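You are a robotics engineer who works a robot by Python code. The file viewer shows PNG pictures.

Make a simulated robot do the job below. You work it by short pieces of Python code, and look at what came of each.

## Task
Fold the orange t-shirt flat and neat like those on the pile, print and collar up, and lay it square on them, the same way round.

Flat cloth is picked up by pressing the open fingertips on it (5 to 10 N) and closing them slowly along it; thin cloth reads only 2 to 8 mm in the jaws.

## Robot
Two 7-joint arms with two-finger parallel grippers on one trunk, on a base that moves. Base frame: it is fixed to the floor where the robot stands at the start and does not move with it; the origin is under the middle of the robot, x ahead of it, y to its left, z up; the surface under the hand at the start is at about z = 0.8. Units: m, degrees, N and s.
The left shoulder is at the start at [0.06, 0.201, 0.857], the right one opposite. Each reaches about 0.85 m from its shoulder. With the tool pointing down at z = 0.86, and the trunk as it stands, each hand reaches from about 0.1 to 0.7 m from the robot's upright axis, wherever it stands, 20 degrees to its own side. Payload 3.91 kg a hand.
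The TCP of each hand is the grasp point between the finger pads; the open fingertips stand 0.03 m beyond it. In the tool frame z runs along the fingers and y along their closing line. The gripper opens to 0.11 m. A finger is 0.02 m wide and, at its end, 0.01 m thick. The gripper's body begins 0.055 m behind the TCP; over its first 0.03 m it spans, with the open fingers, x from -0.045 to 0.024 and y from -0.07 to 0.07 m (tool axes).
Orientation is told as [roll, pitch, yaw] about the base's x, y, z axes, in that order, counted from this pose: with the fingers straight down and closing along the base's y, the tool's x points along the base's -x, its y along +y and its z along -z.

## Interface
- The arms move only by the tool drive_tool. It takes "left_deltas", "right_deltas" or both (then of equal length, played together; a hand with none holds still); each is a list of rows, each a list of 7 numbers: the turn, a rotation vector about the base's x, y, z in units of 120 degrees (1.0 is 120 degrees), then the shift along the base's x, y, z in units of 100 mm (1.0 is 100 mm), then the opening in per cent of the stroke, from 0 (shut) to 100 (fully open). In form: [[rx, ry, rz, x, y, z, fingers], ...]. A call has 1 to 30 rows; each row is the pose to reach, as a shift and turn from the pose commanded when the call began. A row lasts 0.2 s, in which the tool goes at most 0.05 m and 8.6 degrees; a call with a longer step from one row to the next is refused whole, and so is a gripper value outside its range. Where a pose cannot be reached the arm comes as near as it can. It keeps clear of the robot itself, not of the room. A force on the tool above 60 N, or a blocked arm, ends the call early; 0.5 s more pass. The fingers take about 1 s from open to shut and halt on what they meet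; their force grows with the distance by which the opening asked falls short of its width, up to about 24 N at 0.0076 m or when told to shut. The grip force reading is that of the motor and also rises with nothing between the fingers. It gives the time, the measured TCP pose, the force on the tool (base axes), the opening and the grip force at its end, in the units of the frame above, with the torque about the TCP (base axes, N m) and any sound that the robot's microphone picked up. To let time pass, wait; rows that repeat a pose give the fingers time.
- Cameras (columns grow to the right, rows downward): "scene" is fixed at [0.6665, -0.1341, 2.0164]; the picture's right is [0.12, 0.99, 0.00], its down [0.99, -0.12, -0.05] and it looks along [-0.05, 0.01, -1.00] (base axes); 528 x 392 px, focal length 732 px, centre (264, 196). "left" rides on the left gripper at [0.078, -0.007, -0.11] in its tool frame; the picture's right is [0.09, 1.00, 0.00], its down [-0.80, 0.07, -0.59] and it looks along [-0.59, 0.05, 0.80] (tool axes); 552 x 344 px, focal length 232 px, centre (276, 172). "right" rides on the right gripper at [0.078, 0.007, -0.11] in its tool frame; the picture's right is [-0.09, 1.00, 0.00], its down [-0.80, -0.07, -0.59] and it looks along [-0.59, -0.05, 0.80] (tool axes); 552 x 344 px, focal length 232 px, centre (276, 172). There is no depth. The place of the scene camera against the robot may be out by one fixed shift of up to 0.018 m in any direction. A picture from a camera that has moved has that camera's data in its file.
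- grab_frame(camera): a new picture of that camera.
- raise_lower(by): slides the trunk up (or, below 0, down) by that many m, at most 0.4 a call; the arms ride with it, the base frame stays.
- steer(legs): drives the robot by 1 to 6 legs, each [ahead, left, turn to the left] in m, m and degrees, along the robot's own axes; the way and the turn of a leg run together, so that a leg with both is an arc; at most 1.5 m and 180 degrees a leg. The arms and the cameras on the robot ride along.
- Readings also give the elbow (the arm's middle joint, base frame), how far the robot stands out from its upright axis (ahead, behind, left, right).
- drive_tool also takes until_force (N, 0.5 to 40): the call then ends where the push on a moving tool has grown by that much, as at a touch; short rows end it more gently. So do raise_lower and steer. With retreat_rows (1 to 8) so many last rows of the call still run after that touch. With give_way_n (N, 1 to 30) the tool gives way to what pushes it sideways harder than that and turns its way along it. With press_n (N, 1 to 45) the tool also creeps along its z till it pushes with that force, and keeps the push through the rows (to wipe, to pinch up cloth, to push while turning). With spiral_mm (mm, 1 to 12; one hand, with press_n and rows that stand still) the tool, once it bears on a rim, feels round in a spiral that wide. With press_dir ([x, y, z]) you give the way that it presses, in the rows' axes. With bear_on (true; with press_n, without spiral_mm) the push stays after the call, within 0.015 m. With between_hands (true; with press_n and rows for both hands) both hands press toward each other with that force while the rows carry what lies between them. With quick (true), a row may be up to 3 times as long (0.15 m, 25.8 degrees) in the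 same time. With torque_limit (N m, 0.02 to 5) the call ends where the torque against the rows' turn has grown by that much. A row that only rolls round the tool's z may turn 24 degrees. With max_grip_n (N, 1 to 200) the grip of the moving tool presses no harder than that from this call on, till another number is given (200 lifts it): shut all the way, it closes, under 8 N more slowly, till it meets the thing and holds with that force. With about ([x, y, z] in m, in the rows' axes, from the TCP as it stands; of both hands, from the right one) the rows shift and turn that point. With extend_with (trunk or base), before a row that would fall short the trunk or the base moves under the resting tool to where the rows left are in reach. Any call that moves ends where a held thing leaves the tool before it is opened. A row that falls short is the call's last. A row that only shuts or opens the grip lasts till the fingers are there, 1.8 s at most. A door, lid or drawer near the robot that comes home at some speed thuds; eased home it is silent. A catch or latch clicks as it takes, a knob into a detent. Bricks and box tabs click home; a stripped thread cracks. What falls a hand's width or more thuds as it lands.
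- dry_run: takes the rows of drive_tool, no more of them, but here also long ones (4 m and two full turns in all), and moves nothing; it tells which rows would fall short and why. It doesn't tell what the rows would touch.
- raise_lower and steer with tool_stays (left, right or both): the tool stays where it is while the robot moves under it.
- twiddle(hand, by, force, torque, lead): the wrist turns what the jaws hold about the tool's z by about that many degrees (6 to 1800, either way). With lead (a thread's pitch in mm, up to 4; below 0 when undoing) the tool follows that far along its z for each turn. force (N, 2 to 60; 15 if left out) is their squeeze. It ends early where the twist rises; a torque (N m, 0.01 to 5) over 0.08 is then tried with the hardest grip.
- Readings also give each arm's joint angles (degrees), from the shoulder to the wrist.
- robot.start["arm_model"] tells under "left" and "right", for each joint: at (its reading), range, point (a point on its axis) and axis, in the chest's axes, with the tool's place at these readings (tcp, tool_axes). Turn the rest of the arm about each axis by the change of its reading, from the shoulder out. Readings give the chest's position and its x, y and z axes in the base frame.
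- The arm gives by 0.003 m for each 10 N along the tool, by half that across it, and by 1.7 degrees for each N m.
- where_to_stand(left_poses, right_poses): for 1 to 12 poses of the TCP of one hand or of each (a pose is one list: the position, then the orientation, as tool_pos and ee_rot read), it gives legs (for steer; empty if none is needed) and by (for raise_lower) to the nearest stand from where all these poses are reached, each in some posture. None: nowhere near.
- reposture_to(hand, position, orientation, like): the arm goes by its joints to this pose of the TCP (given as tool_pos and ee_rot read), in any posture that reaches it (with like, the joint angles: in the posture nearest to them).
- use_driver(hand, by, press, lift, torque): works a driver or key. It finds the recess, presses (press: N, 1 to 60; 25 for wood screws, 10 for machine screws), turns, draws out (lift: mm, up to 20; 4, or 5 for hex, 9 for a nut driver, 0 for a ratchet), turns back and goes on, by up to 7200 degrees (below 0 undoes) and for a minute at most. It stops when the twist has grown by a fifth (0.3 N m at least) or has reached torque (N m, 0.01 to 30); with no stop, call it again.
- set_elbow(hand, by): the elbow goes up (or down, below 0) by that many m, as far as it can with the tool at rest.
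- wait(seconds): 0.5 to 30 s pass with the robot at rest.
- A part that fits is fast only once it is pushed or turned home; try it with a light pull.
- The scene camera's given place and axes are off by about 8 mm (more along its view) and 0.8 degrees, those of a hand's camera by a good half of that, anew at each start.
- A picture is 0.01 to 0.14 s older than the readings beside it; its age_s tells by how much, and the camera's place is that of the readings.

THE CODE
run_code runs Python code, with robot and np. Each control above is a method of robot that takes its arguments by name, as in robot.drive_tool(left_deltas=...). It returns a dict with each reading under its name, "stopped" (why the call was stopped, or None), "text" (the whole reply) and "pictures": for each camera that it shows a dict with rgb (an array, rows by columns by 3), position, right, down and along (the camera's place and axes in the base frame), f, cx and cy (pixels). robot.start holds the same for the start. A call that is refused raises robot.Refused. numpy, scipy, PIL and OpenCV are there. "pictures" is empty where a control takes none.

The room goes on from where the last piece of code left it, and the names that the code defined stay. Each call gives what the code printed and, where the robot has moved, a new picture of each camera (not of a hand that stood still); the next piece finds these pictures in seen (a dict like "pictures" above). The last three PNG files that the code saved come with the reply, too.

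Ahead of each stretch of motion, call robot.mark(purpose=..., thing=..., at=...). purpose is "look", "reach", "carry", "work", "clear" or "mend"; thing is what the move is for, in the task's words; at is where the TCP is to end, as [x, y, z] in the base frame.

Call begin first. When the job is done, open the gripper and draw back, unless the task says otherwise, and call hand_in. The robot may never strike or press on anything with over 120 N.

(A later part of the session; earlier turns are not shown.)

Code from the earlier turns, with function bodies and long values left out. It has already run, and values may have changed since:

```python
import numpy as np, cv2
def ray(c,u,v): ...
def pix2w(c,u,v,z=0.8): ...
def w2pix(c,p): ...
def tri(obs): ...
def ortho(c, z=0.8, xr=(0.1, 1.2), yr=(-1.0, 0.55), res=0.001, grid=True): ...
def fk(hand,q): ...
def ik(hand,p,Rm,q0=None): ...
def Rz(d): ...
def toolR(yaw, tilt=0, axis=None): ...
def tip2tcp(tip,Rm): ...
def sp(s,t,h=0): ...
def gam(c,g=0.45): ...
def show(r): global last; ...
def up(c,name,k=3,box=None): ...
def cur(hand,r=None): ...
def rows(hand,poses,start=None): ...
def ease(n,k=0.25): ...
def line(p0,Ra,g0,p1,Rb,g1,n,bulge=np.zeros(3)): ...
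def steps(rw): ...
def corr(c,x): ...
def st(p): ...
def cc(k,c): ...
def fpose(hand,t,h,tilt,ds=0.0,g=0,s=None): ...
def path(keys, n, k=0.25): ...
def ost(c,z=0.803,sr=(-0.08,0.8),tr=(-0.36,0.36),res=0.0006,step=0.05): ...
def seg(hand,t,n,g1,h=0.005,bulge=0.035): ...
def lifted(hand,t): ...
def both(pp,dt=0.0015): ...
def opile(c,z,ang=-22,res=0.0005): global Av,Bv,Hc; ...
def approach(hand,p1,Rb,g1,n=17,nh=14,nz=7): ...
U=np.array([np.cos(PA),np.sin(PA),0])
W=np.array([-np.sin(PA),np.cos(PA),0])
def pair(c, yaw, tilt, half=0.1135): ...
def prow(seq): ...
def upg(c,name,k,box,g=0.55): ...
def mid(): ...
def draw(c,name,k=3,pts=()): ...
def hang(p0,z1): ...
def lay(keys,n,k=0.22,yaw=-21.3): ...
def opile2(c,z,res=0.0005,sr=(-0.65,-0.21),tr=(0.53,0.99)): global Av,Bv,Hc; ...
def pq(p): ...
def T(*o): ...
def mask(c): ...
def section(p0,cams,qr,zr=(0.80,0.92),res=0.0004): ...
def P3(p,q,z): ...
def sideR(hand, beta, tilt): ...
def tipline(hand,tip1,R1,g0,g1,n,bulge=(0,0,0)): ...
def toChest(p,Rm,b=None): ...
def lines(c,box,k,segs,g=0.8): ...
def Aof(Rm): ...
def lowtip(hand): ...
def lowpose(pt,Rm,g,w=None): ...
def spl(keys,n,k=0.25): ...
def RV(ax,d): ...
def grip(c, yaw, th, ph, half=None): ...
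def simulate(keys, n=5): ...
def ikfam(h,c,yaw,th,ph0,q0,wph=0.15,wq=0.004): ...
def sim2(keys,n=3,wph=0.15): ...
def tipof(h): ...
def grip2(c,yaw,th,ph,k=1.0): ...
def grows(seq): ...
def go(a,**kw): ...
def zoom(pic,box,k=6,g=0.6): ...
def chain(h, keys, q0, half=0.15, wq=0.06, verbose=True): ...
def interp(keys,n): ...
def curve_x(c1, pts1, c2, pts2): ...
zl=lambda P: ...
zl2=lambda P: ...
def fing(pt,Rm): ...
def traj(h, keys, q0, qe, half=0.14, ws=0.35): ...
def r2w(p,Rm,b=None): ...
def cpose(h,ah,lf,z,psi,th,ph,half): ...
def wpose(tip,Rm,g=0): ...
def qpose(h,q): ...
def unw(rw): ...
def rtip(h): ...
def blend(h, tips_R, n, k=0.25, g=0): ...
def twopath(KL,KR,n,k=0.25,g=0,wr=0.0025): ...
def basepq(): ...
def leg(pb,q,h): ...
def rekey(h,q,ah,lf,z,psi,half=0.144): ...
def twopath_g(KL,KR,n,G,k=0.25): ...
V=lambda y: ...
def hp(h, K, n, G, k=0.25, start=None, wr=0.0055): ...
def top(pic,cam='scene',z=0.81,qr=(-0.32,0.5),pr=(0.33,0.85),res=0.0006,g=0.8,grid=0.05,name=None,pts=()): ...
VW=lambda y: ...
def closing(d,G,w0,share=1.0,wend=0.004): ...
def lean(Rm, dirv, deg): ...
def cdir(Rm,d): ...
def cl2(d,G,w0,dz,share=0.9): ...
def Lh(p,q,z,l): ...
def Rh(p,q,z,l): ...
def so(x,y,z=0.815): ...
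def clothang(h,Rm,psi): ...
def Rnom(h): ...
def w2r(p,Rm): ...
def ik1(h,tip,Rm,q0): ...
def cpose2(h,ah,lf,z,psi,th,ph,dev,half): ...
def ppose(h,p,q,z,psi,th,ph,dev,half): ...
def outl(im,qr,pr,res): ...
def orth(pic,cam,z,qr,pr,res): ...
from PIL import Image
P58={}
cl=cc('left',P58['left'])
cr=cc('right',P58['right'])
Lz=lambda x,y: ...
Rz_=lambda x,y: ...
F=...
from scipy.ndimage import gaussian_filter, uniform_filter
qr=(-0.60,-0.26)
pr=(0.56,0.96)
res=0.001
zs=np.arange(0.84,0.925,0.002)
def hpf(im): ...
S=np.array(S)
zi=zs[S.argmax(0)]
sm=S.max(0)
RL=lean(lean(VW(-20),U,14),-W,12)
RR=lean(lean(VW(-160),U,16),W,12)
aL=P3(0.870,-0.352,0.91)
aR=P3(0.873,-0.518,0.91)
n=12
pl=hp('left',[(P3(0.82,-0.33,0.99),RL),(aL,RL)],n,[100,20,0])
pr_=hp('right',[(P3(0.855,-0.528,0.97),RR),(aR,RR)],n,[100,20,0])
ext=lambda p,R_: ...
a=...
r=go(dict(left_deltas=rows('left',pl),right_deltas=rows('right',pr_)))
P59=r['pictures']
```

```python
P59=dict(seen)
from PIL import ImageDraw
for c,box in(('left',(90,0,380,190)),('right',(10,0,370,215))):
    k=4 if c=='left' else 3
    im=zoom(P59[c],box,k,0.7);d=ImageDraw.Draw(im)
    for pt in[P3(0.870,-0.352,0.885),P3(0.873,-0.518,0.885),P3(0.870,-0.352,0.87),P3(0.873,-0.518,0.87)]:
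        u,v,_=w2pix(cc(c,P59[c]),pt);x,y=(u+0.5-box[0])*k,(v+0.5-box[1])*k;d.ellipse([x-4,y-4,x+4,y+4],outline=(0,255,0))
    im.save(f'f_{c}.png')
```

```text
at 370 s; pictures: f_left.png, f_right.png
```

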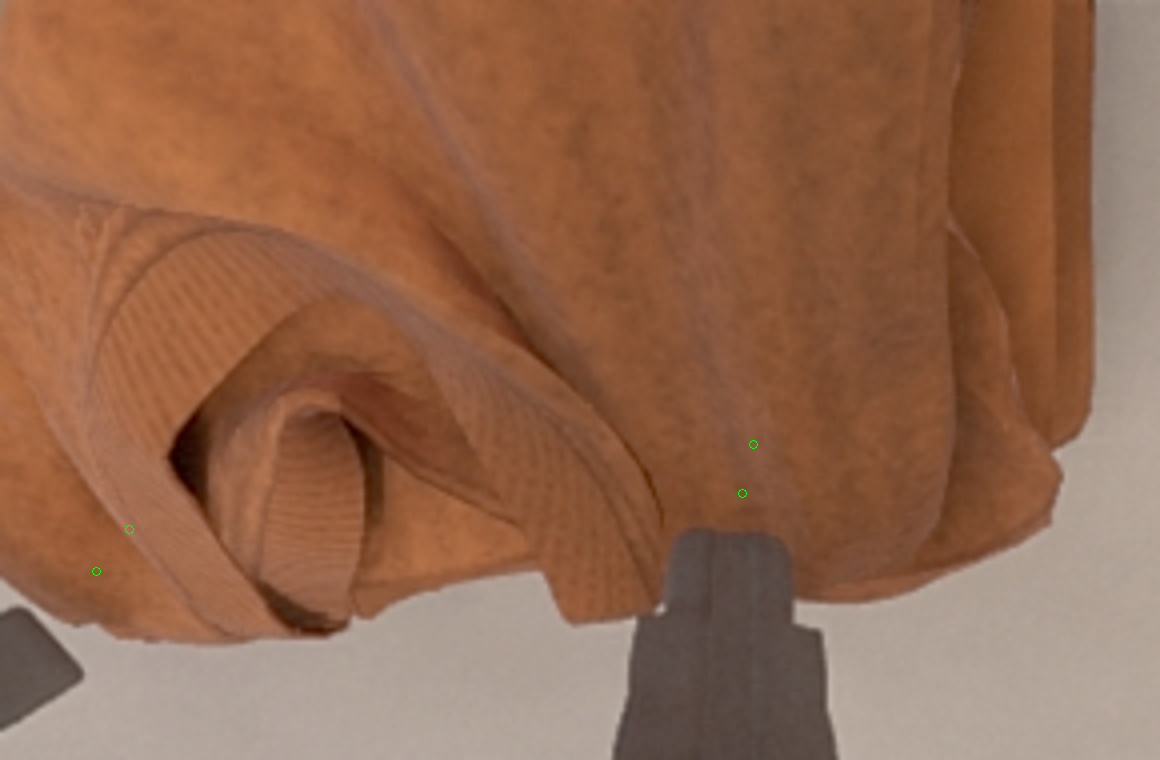

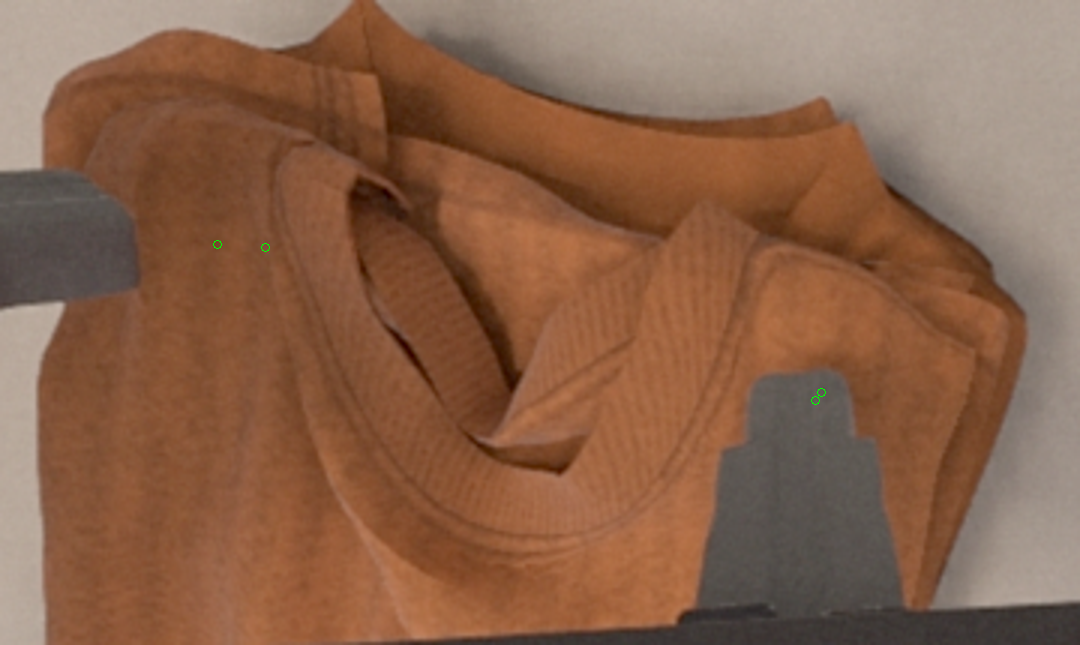

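```python
zz=np.linspace(0.91,0.858,14)[1:]
a=dict(left_deltas=rows('left',ext([P3(0.872,-0.354,z) for z in zz],RL)),right_deltas=rows('right',ext([P3(0.875,-0.516,z) for z in zz],RR)))
r=go(a,until_force=1.2)
for h in('left','right'): print(h,np.round(pq(tipof(h)),4))
```

```text
((np.float64(0.0052), np.float64(0.19)), (np.float64(0.0053), np.float64(0.37))) every row is in reach
stopped: stopped in row 11 (left hand): the force on the tool changed by as much as was asked; the commanded pose now lies on the row's line, as far along as the tool got t 372.8
left [0.6773, -0.6411, 0.9029] [-6.9, -17.0, -38.8] F [-0.3, 0.5, 1.3] w 0.0 g 18.0 q [-1.5, 68.6, 9.1, 57.6, -25.9, 42.9, 0.5]
right [0.6156, -0.8026, 0.9021] [-5.9, 19.3, 176.1] F [0.1, -0.1, 0.3] w 0.0 g 18.5 q [-21.7, 72.5, -34.6, 59.5, 33.7, 40.6, 148.7]
base [0.0171, -0.475, -21.7] chest [0.0192, -0.4741, 1.135]
left [ 0.8724 -0.3543  0.8744]
right [ 0.8754 -0.5152  0.8739]
at 373 s; pictures: scene, right, left
```

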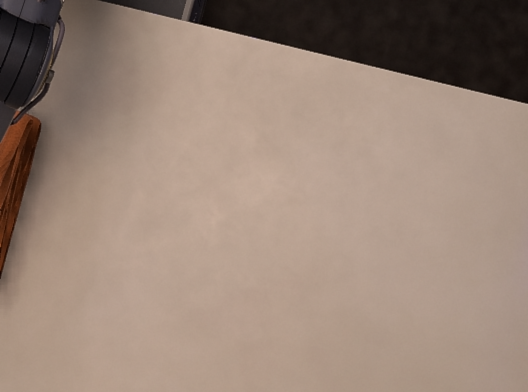

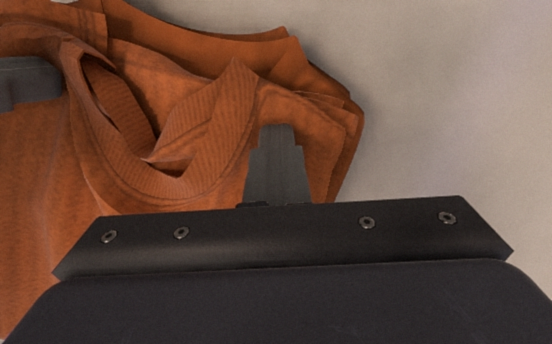

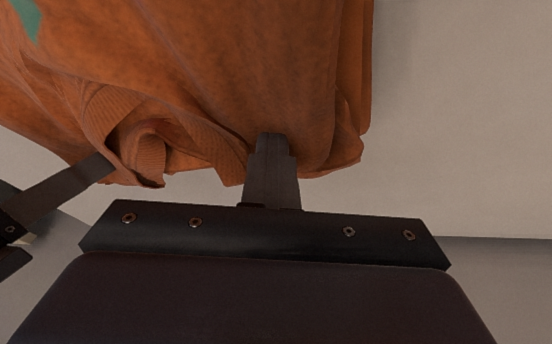

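```python
eL=P3(0.881,-0.336,0.8735);eR=P3(0.883,-0.528,0.868)
robot.mark(purpose='work',thing='smooth the collar of the orange t-shirt',at=list(map(float,tip2tcp(eL,RL))))
n=7
pl=hp('left',[(P3(0.873,-0.353,0.874),RL),(eL,RL)],n,0);pr_=hp('right',[(P3(0.8755,-0.516,0.870),RR),(eR,RR)],n,0)
r=go(dict(left_deltas=rows('left',pl),right_deltas=rows('right',pr_)))
for h in('left','right'): print(h,np.round(pq(tipof(h)),4))
P60={c:robot.grab_frame(camera=c)['pictures'][c] for c in('left','right')}
zoom(P60['left'],(40,0,400,215),3,0.7).save('f_left.png');zoom(P60['right'],(0,0,380,215),3,0.7).save('f_right.png')
```

```text
((np.float64(0.004), np.float64(0.17)), (np.float64(0.0046), np.float64(0.35))) every row is in reach
stopped: None t 374.8
left [0.6916, -0.627, 0.9018] [-7.0, -17.0, -39.2] F [-1.2, -0.1, 1.6] w 0.0 g 17.9 q [0.7, 69.4, 10.1, 54.9, -25.4, 44.7, -2.9]
right [0.6176, -0.8163, 0.8978] [-6.7, 18.7, 175.9] F [-0.3, 2.9, 4.5] w 0.0 g 18.0 q [-19.2, 73.5, -34.3, 56.5, 33.7, 42.7, 148.0]
base [0.0171, -0.475, -21.7] chest [0.0188, -0.4736, 1.1351]
left [ 0.8805 -0.336   0.8733]
right [ 0.8819 -0.527   0.8696]
at 375 s; pictures: scene, right, left, f_left.png, f_right.png
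```

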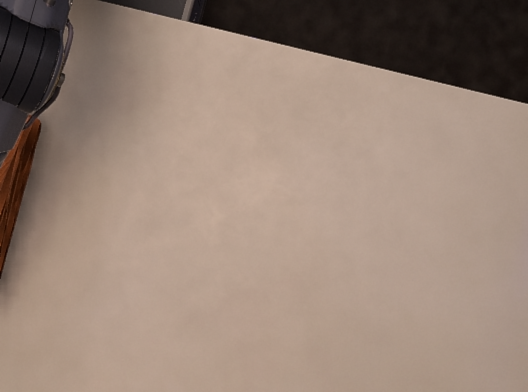

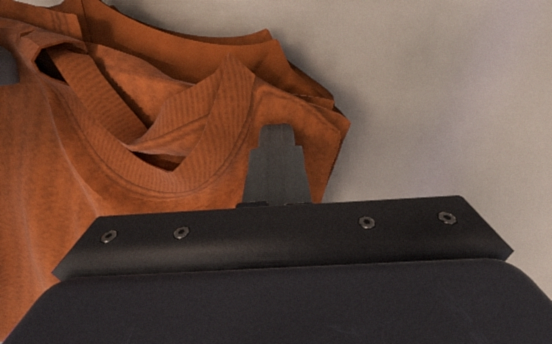

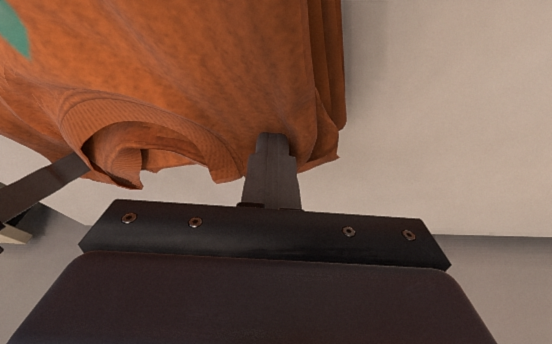

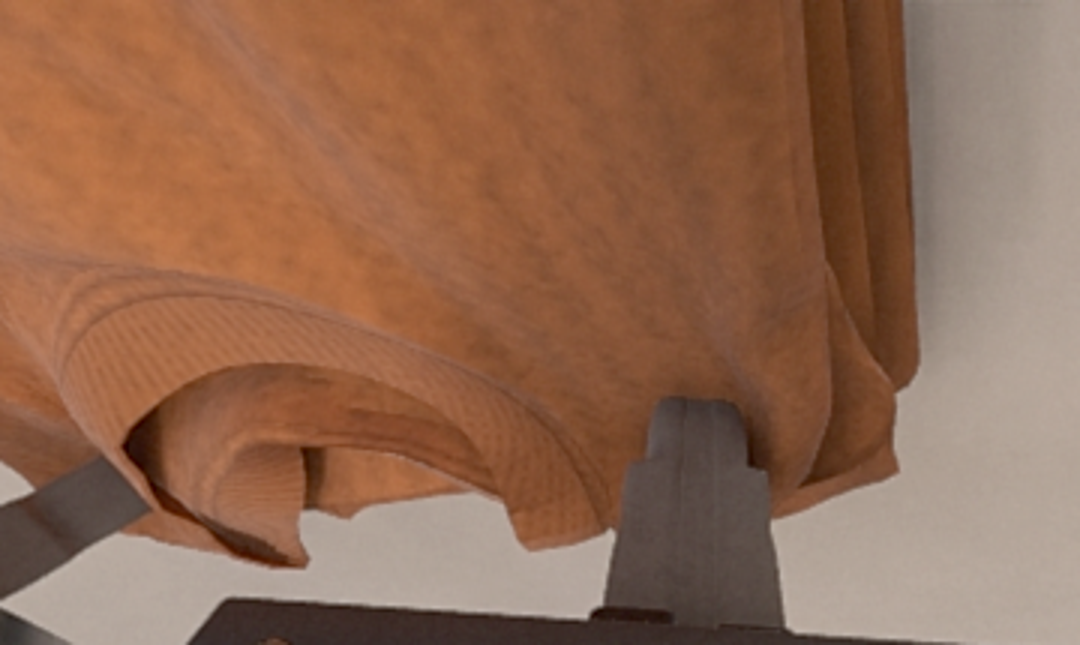

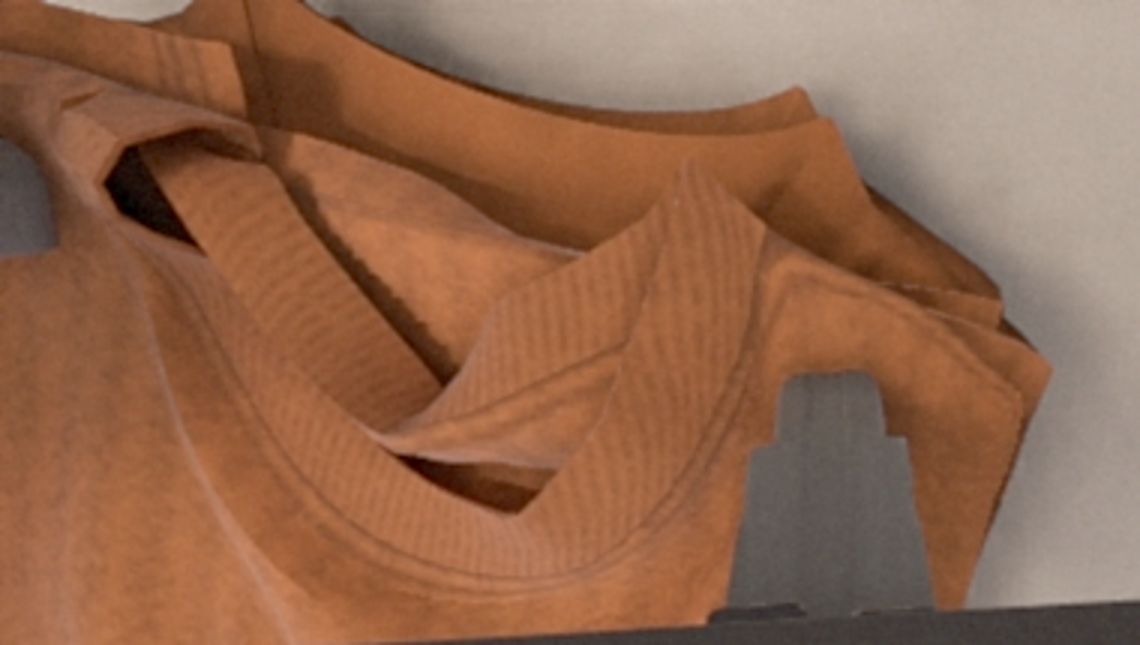

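```python
qr=(-0.62,-0.24);pr=(0.72,0.98);res=0.0005
a=outl(top(P60['right'],'right',0.875,qr,pr,res),qr,pr,res)
b=outl(top(P60['left'],'left',0.875,qr,pr,res),qr,pr,res)
Image.fromarray(np.vstack([b,a])).save('tp.png')
a=outl(top(P59['right'],'right',0.875,qr,pr,res),qr,pr,res)
b=outl(top(P59['left'],'left',0.875,qr,pr,res),qr,pr,res)
Image.fromarray(np.vstack([b,a])).save('tp0.png')
```

```text
at 375 s; pictures: tp.png, tp0.png
```

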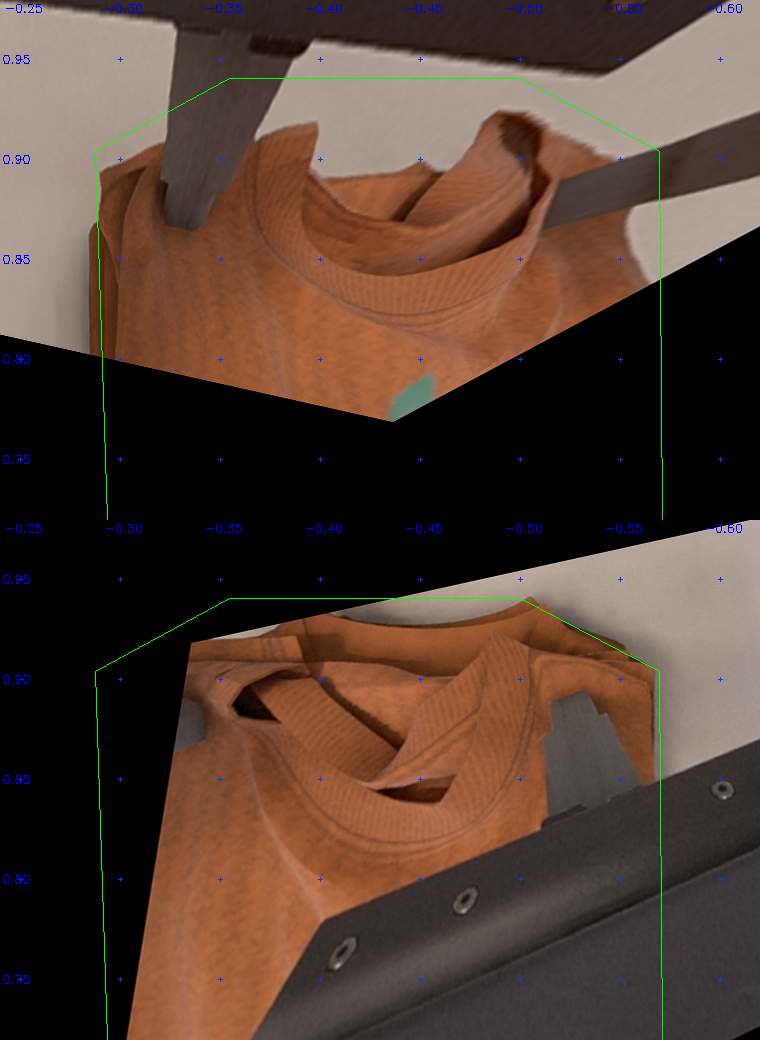

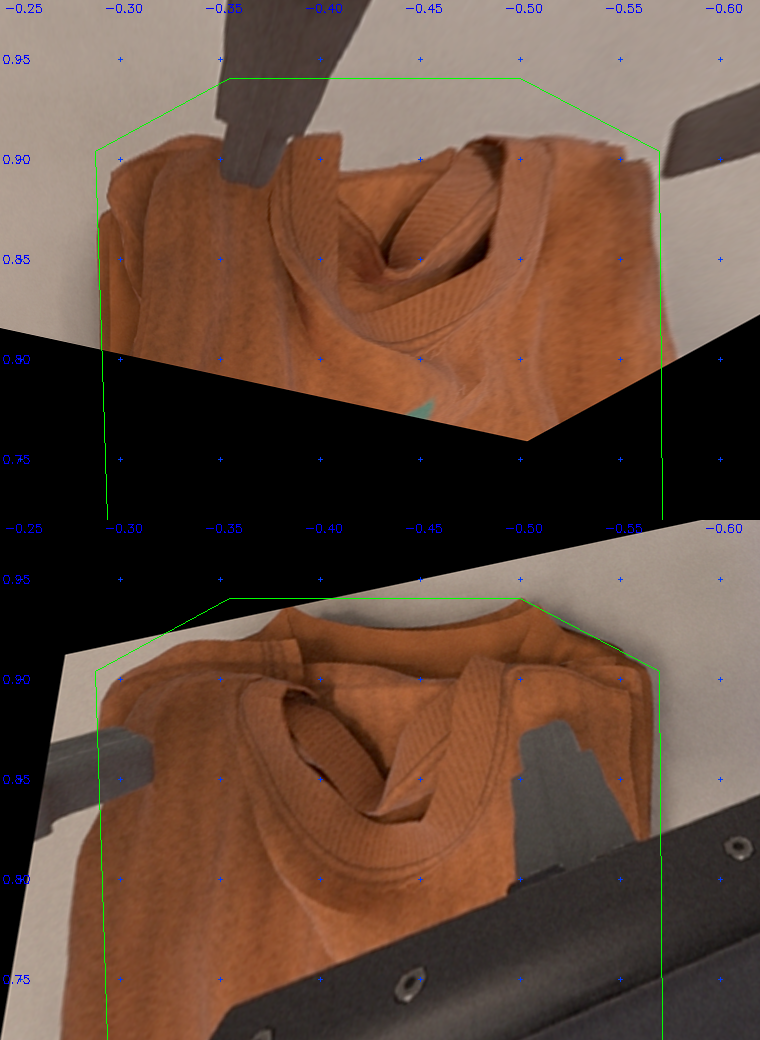

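```python
eL=P3(0.886,-0.322,0.8725);eR=P3(0.885,-0.535,0.8705)
robot.mark(purpose='work',thing='smooth the collar of the orange t-shirt',at=list(map(float,tip2tcp(eL,RL))))
n=5
pl=hp('left',[(eL,RL)],n,0);pr_=hp('right',[(eR,RR)],n,0)
r=go(dict(left_deltas=rows('left',pl),right_deltas=rows('right',pr_)))
for h in('left','right'): print(h,np.round(pq(tipof(h)),4))
P61={c:robot.grab_frame(camera=c)['pictures'][c] for c in('left','right')}
zoom(P61['left'],(40,0,400,215),3,0.7).save('f_left.png');zoom(P61['right'],(0,0,380,215),3,0.7).save('f_right.png')
a=outl(top(P61['right'],'right',0.875,qr,pr,res),qr,pr,res)
b=outl(top(P61['left'],'left',0.875,qr,pr,res),qr,pr,res)
Image.fromarray(np.vstack([b,a])).save('tp.png')
```

```text
((np.float64(0.0036), np.float64(0.07)), (np.float64(0.002), np.float64(0.13))) every row is in reach
stopped: None t 376.7
left [0.7016, -0.6156, 0.9015] [-6.9, -17.3, -39.3] F [-1.0, -0.6, 1.0] w 0.0 g 17.8 q [2.1, 69.4, 10.4, 54.1, -25.3, 44.9, -4.6]
right [0.618, -0.8247, 0.8982] [-6.4, 18.7, 175.5] F [0.2, 1.9, 2.9] w 0.0 g 18.1 q [-18.6, 73.6, -34.7, 55.7, 33.5, 43.2, 148.2]
base [0.0171, -0.4751, -21.7] chest [0.019, -0.4738, 1.1351]
left [ 0.8857 -0.3218  0.8731]
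right [ 0.8854 -0.5348  0.87  ]
at 377 s; pictures: scene, right, left, f_left.png, f_right.png, tp.png
```

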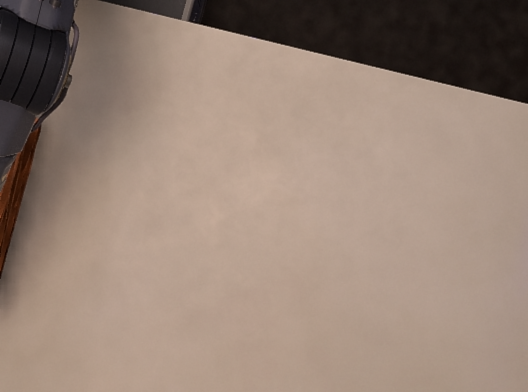

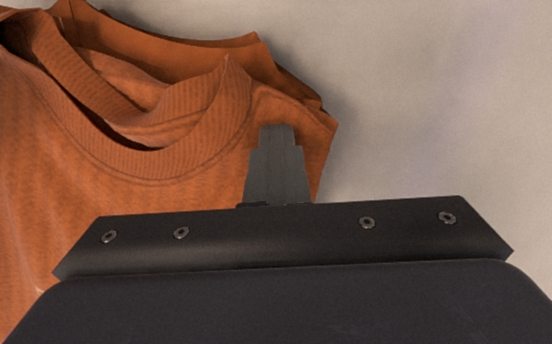

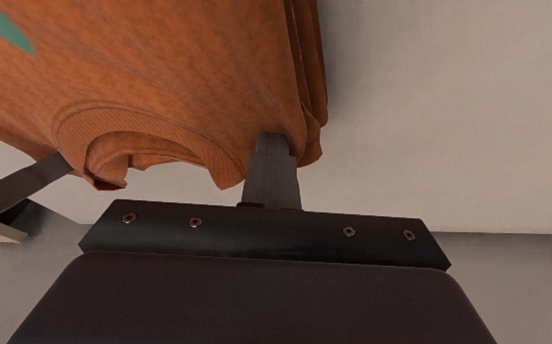

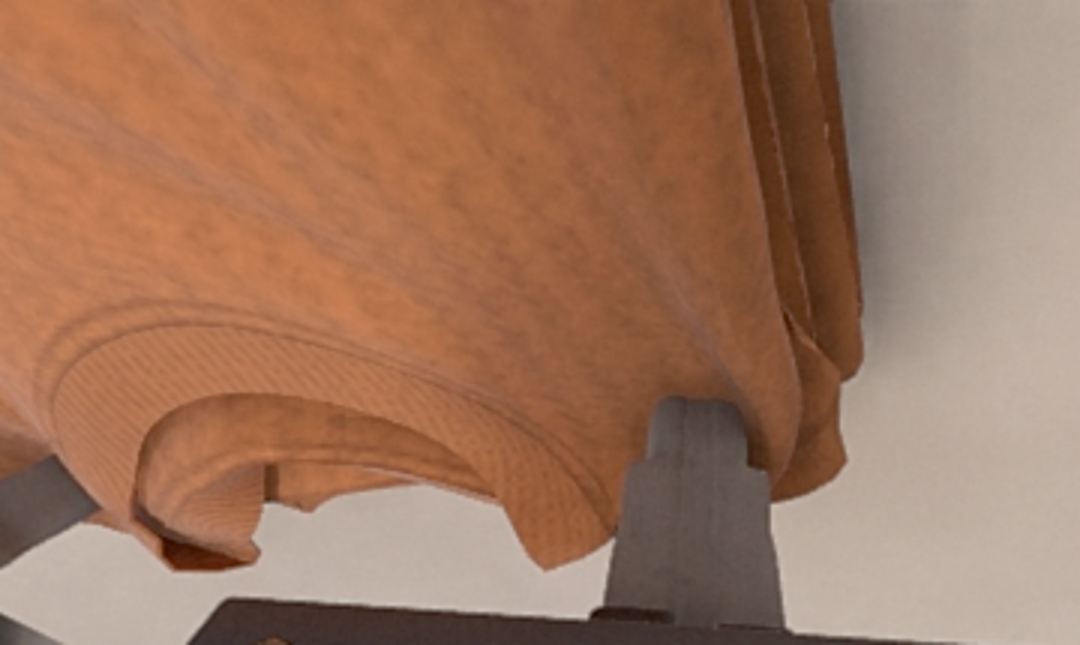

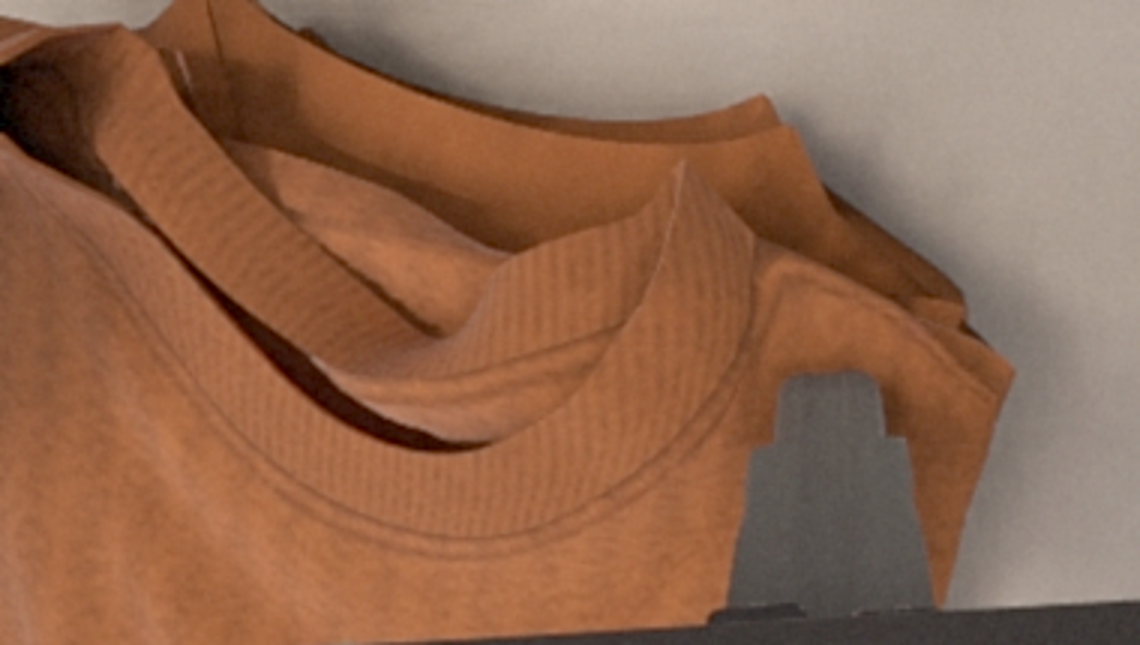

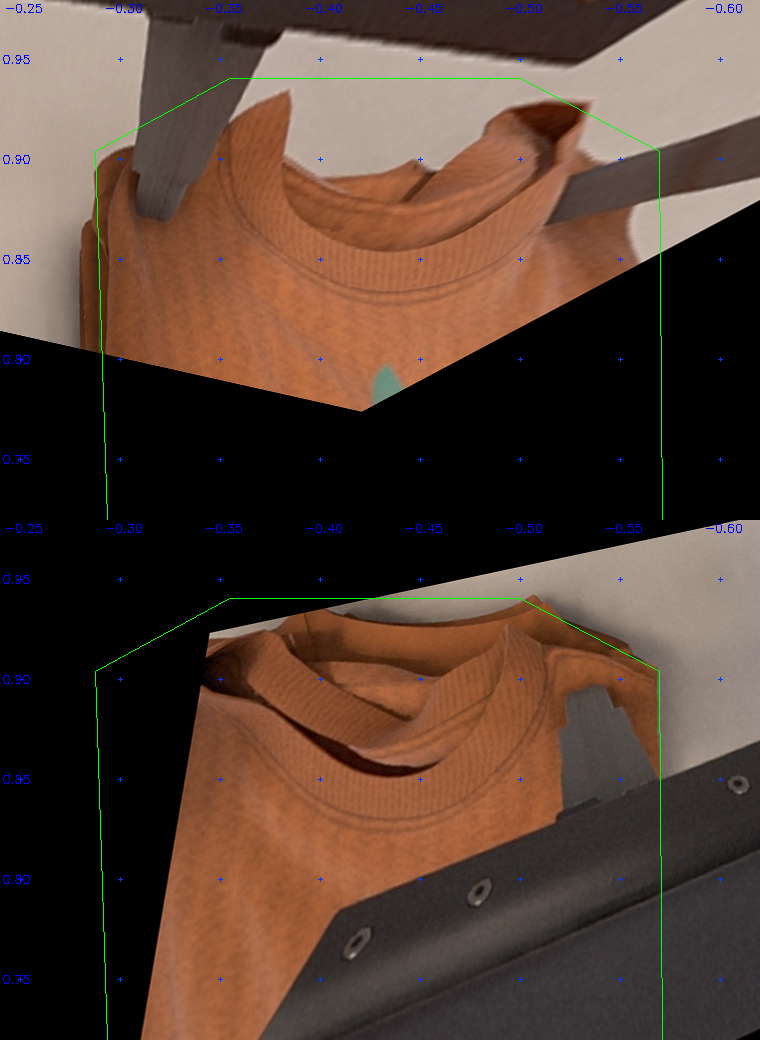

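```python
fL=(P3(0.66,-0.31,1.12),VW(-15));fR=(P3(0.79,-0.55,1.08),lean(VW(-165),U,25))
robot.mark(purpose='clear',thing='orange t-shirt',at=list(map(float,tip2tcp(*fL))))
n=14
pl=hp('left',[(P3(0.886,-0.321,0.90),RL),(P3(0.865,-0.318,0.96),RL),fL],n,[0,0,20,100]);pr_=hp('right',[(P3(0.886,-0.536,0.897),RR),(P3(0.875,-0.54,0.95),RR),fR],n,[0,0,20,100])
r=go(dict(left_deltas=rows('left',pl),right_deltas=rows('right',pr_)))
P62={c:robot.grab_frame(camera=c)['pictures'][c] for c in('left','right')}
zoom(P62['right'],(80,0,320,220),4,0.7).save('zr.png')
zoom(P62['left'],(90,0,320,215),4,0.7).rotate(180).save('zl.png')
qr=(-0.62,-0.24);pr=(0.55,0.98);res=0.0007
a=outl(top(P62['right'],'right',0.875,qr,pr,res),qr,pr,res)
b=outl(top(P62['left'],'left',0.875,qr,pr,res),qr,pr,res)
Image.fromarray(np.hstack([b,a])).save('tp.png')
```

```text
((np.float64(0.0348), np.float64(3.37)), (np.float64(0.0241), np.float64(2.78))) every row is in reach
stopped: None t 380.6
left [0.5012, -0.5308, 1.1498] [0.3, 0.1, -36.1] F [0.1, -0.1, 0.0] w 0.1075 g 0.1 q [-14.1, 26.3, 8.1, 87.0, -23.2, 75.9, 14.7]
right [0.5219, -0.7985, 1.1066] [7.2, 24.3, 174.9] F [0.1, 0.0, 0.0] w 0.108 g 0.1 q [-51.7, 47.4, -57.2, 86.1, 22.2, 41.2, 159.8]
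base [0.0171, -0.475, -21.7] chest [0.0183, -0.4737, 1.1351]
at 381 s; pictures: scene, right, left, zr.png, zl.png, tp.png
```

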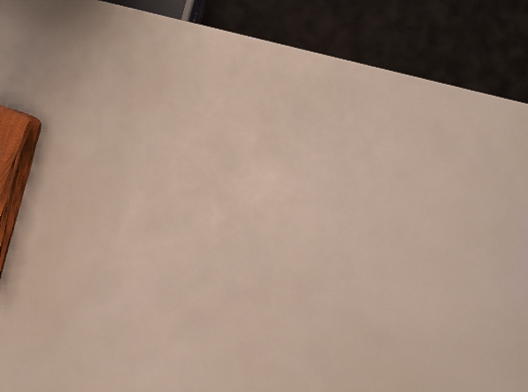

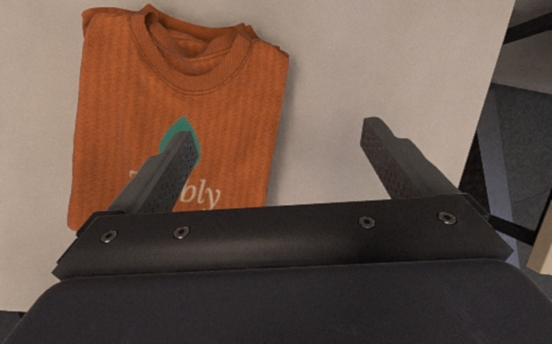

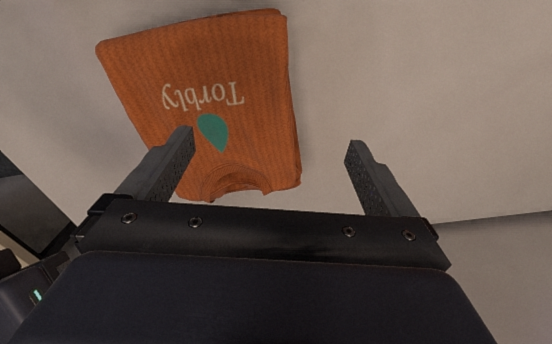

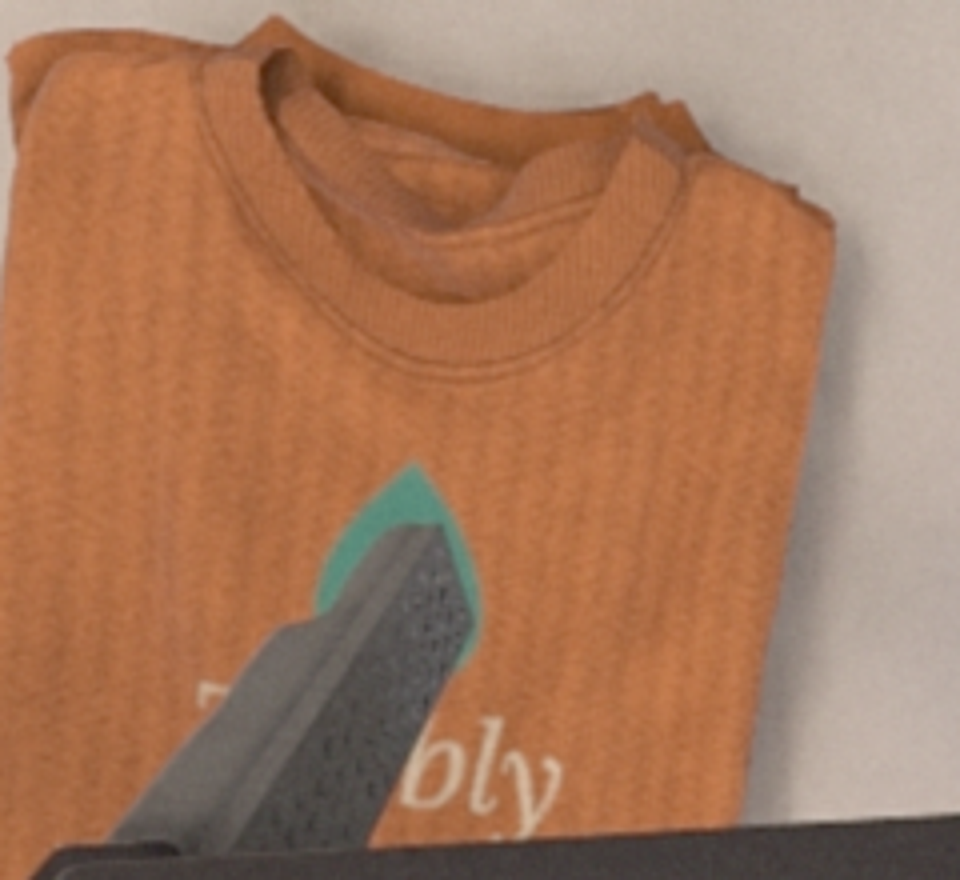

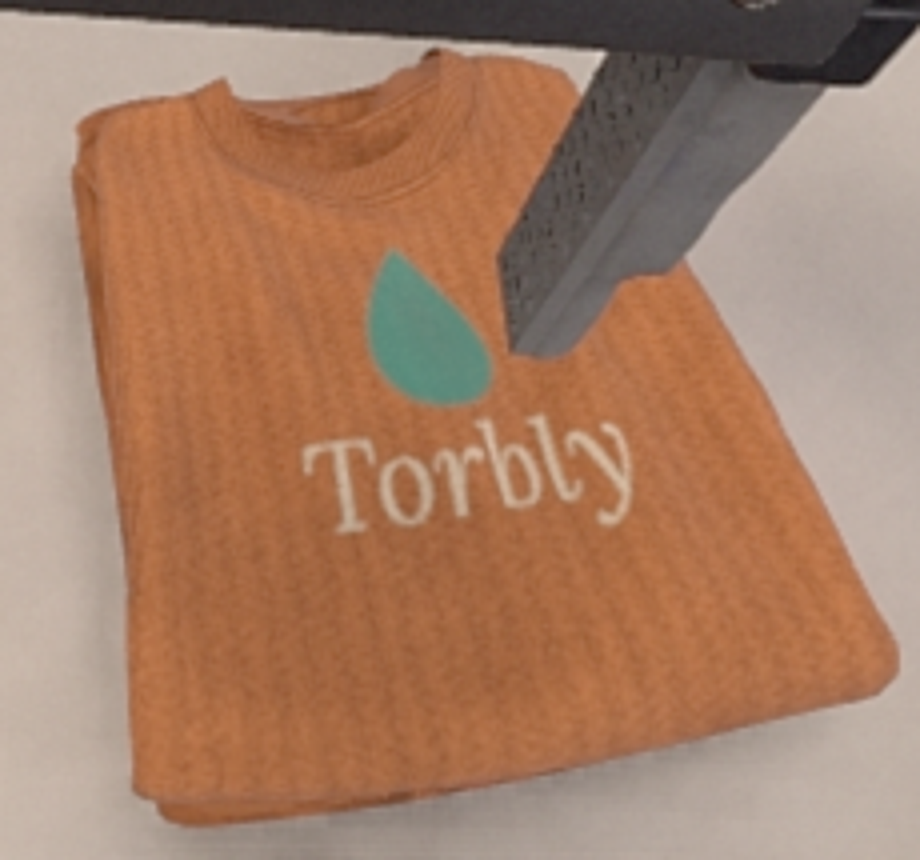

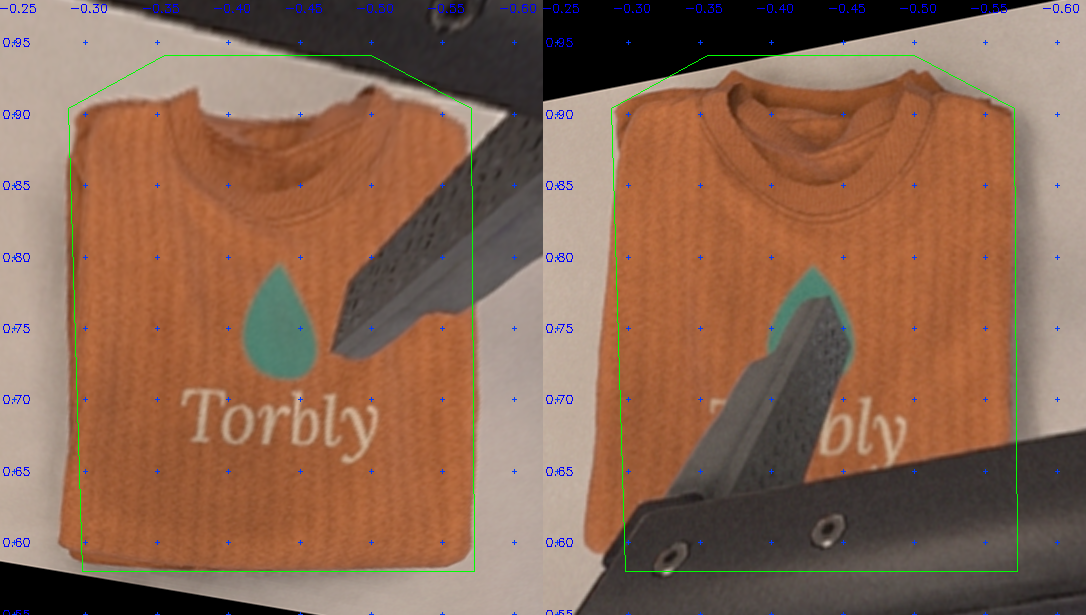

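```python
qr=(-0.60,-0.26);pr=(0.56,0.96);res=0.001
zs=np.arange(0.855,0.91,0.002);S=[]
for z in zs:
    a=hpf(top(P62['left'],'left',z,qr,pr,res,grid=0));b=hpf(top(P62['right'],'right',z,qr,pr,res,grid=0))
    n=gaussian_filter(a*b,10)/np.sqrt(gaussian_filter(a*a,10)*gaussian_filter(b*b,10)+1e-6);S.append(n)
S=np.array(S);zi=zs[S.argmax(0)];sm=S.max(0)
print('     ',' '.join('%5.2f'%q for q in np.arange(-0.30,-0.575,-0.02)))
for p in np.arange(0.90,0.60,-0.02):
    i=int((pr[1]-p)/res);print('%.2f '%p,' '.join(('%5.0f'%((zi[i,int((qr[1]-q)/res)]-0.8)*1000) if sm[i,int((qr[1]-q)/res)]>0.4 else '    .') for q in np.arange(-0.30,-0.575,-0.02)))
s=robot.grab_frame(camera='scene')['pictures']['scene']
zoom(s,(0,90,60,300),5,0.7).save('zs.png')
```

```text
-0.30 -0.32 -0.34 -0.36 -0.38 -0.40 -0.42 -0.44 -0.46 -0.48 -0.50 -0.52 -0.54 -0.56
0.90      .    61    61     .     .     .     .    55     .     .     .     .    63    63
0.88     77     .    63     .     .     .     .    93     .     .     .     .    59     .
0.86     67     .    65    77    75     .    65    67    67     .    93     .     .     .
0.84     71    73    69     .    79     .    65    69    67    59     .     .     .     .
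0.82     73    75    73   103    81    79     .     .     .    57     .     .     .     .
0.80     77    75    73    73     .     .    81    81    79     .     .     .     .     .
0.78     79    55    91    93     .     .     .    79    79     .     .     .     .     .
0.76     83     .     .    93    91     .     .    81    79     .     .     .     .     .
0.74     85     .     .    75    93     .     .    83     .     .     .     .    67    67
0.72     89     .    87     .     .     .     .    83    83     .     .    85   107    67
0.70     91     .     .    89     .     .     .     .    83    87    89    87    67    67
0.68     91     .     .     .     .     .     .    89    85    89    91     .     .     .
0.66     93     .     .     .     .     .     .    89    85     .    91     .     .     .
0.64     95     .     .     .     .     .     .     .     .    79     .     .     .     .
0.62      .     .     .     .     .     .     .     .     .     .     .     .     .     .
0.60      .     .     .     .     .     .     .     .     .     .     .     .     .     .
at 381 s; pictures: zs.png
```

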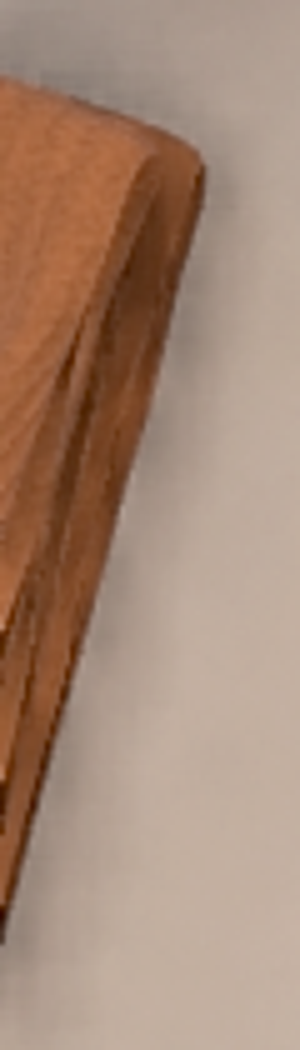

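```python
cl=cc('left',P62['left']);cr=cc('right',P62['right']);cs=cc('scene',s)
Lz=lambda x,y:(320-x/4-0.5,215-y/4-0.5)
Rz_=lambda x,y:(80+x/4-0.5,y/4-0.5)
F={'leaf':((393,247),(415,462)),'l_top':((537,415),(487,720)),'y_tr':((628,425),(558,767)),'Ttl':((305,447),(200,683)),'b_bot':((520,505),(428,806)),'ltip':((224,77),(265,55)),'rtip':((440,50),(640,115))}
for k,(a,b) in F.items():
    p,e=tri([(cl,*Lz(*a)),(cr,*Rz_(*b))]);print(k,np.round(pq(p),3),e)
zoom(P62['right'],(55,170,115,245),10,0.7).save('zr.png')
zoom(P62['left'],(240,0,310,60),10,0.7).save('zl.png')
zoom(s,(0,95,55,170),10,0.7).save('zs.png')
```

```text
leaf [ 0.793 -0.432  0.883] [array([0.6, 0.5]), array([0.7, 0.9])]
l_top [ 0.702 -0.466  0.885] [array([0.8, 0.5]), array([0.5, 0.7])]
y_tr [ 0.69  -0.496  0.894] [array([1.4, 0.7]), array([0.8, 1.2])]
Ttl [ 0.704 -0.366  0.89 ] [array([0.6, 0.5]), array([0.6, 0.7])]
b_bot [ 0.667 -0.446  0.885] [array([-0.3, -0.2]), array([-0.2, -0.3])]
ltip [ 0.915 -0.375  0.882] [array([0.5, 0.6]), array([1. , 1.5])]
rtip [ 0.918 -0.498  0.88 ] [array([1.4, 1.3]), array([1.6, 3.2])]
at 381 s; pictures: zr.png, zl.png, zs.png
```

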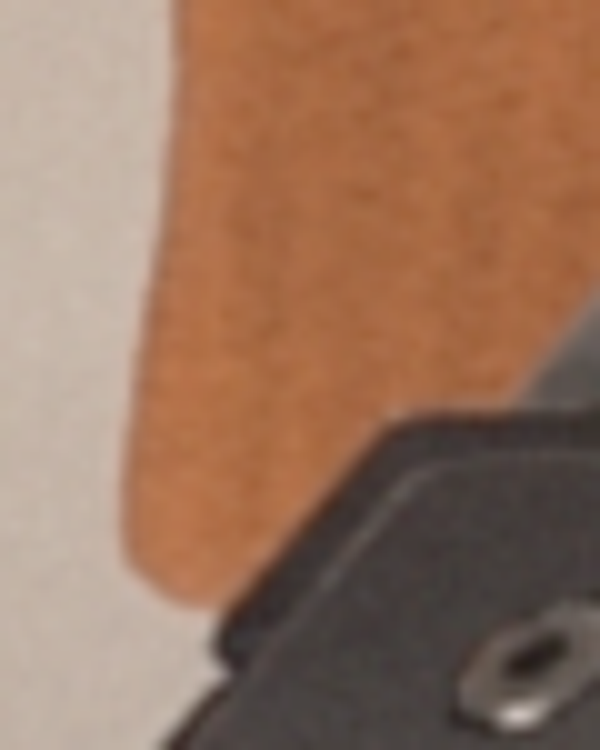

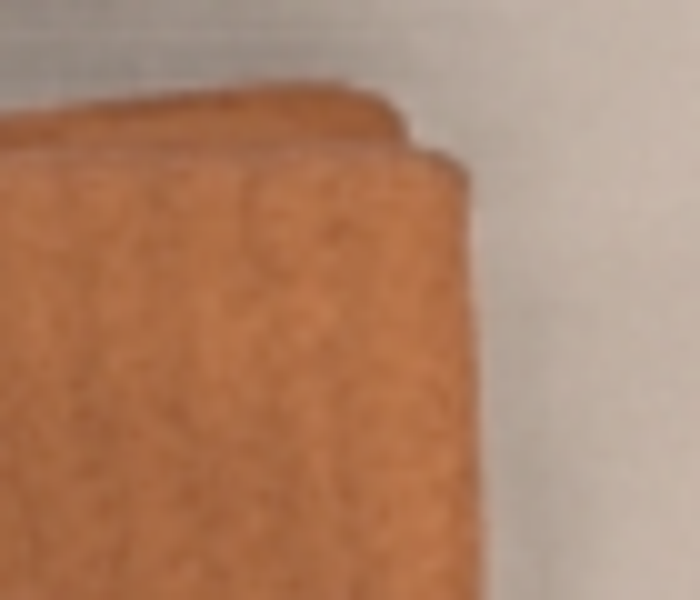

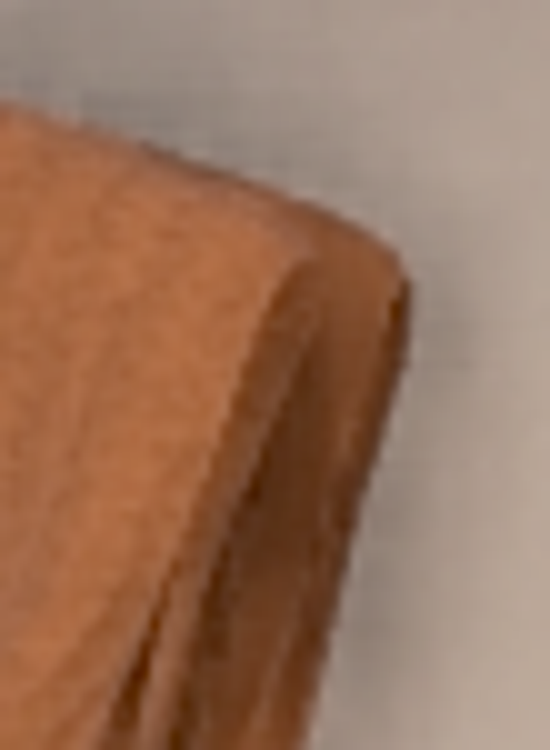

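```python
p,e=tri([(cl,286,17.5),(cr,67.7,225.5),(cs,28.5,122)]);print(np.round(pq(p),3),e)
p,e=tri([(cl,286,17.5),(cr,67.7,225.5)]);print(np.round(pq(p),3),e)
RL2=lean(VW(-5),-W,4);RR2=lean(VW(-172),W,4)
n=12
tL=lambda z:P3(0.618,-0.345,z);tR=lambda z:P3(0.618,-0.517,z)
pl=hp('left',[(tL(0.96),RL2),(tL(0.912),RL2)],n,[100,62,60]);pr_=hp('right',[(P3(0.64,-0.52,0.965),RR2),(tR(0.912),RR2)],n,[100,62,60])
ex2=lambda p,R_:[(tip2tcp(x,R_),R_,60.) for x in p]
a=dict(left_deltas=rows('left',pl+ex2([tL(0.89),tL(0.865)],RL2)),right_deltas=rows('right',pr_+ex2([tR(0.89),tR(0.865)],RR2)))
print(steps(a['left_deltas']),steps(a['right_deltas']),robot.dry_run(**a)['text'])
```

```text
[ 0.602 -0.281  0.887] [array([0.7, 1.9]), array([1.4, 2.8]), array([0.9, 1.5])]
[ 0.603 -0.279  0.885] [array([1.9, 1.9]), array([1.7, 1.7])]
(np.float64(0.025), np.float64(2.01)) (np.float64(0.0275), np.float64(5.04)) every row is in reach
at 381 s; pictures: scene
```

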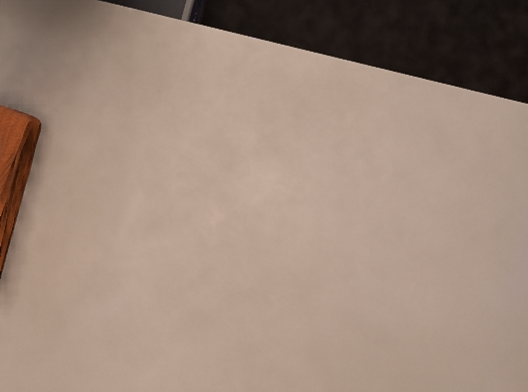

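```python
robot.mark(purpose='reach',thing='fold of the orange t-shirt',at=list(map(float,tip2tcp(tL(0.912),RL2))))
r=go(dict(left_deltas=rows('left',pl),right_deltas=rows('right',pr_)))
robot.mark(purpose='work',thing='press the fold of the orange t-shirt flat',at=list(map(float,tip2tcp(tL(0.862),RL2))))
zz=np.linspace(0.912,0.852,13)[1:]
r=go(dict(left_deltas=rows('left',ex2([tL(z) for z in zz],RL2)),right_deltas=rows('right',ex2([tR(z) for z in zz],RR2))),until_force=4)
for h in('left','right'): print(h,np.round(pq(tipof(h)),4))
```

```text
((np.float64(0.0233), np.float64(2.01)), (np.float64(0.0275), np.float64(5.04))) every row is in reach
stopped: None t 383.5
left [0.4486, -0.5453, 0.9421] [-4.0, -0.4, -26.6] F [0.0, -0.1, 0.1] w 0.0674 g 0.0 q [-12.5, 41.9, 2.3, 108.9, -29.4, 36.8, 34.2]
right [0.3839, -0.7088, 0.9414] [-3.9, 0.4, 166.8] F [0.3, 0.1, 0.1] w 0.0679 g 0.0 q [-51.4, 55.6, -49.0, 108.2, 37.7, 39.9, 156.4]
base [0.0171, -0.475, -21.7] chest [0.0182, -0.4735, 1.1349]
((np.float64(0.0052), np.float64(0.12)), (np.float64(0.005), np.float64(0.36))) every row is in reach
stopped: stopped in row 10 (left hand): the force on the tool changed by as much as was asked; the commanded pose now lies on the row's line, as far along as the tool got t 386.1
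left [0.45, -0.5453, 0.902] [-3.6, -0.4, -26.6] F [0.4, 0.6, 2.2] w 0.0581 g 0.1 q [-12.8, 47.9, -0.6, 108.4, -31.5, 31.2, 35.6]
right [0.385, -0.7094, 0.9014] [-3.9, 0.7, 166.3] F [0.2, 0.3, 1.5] w 0.065 g 0.9 q [-46.6, 59.7, -44.3, 108.0, 41.5, 34.1, 153.3]
base [0.0171, -0.475, -21.7] chest [0.0183, -0.4734, 1.1348]
left [ 0.6186 -0.3443  0.8721]
right [ 0.6183 -0.5169  0.8715]
at 386 s; pictures: scene, right, left
```

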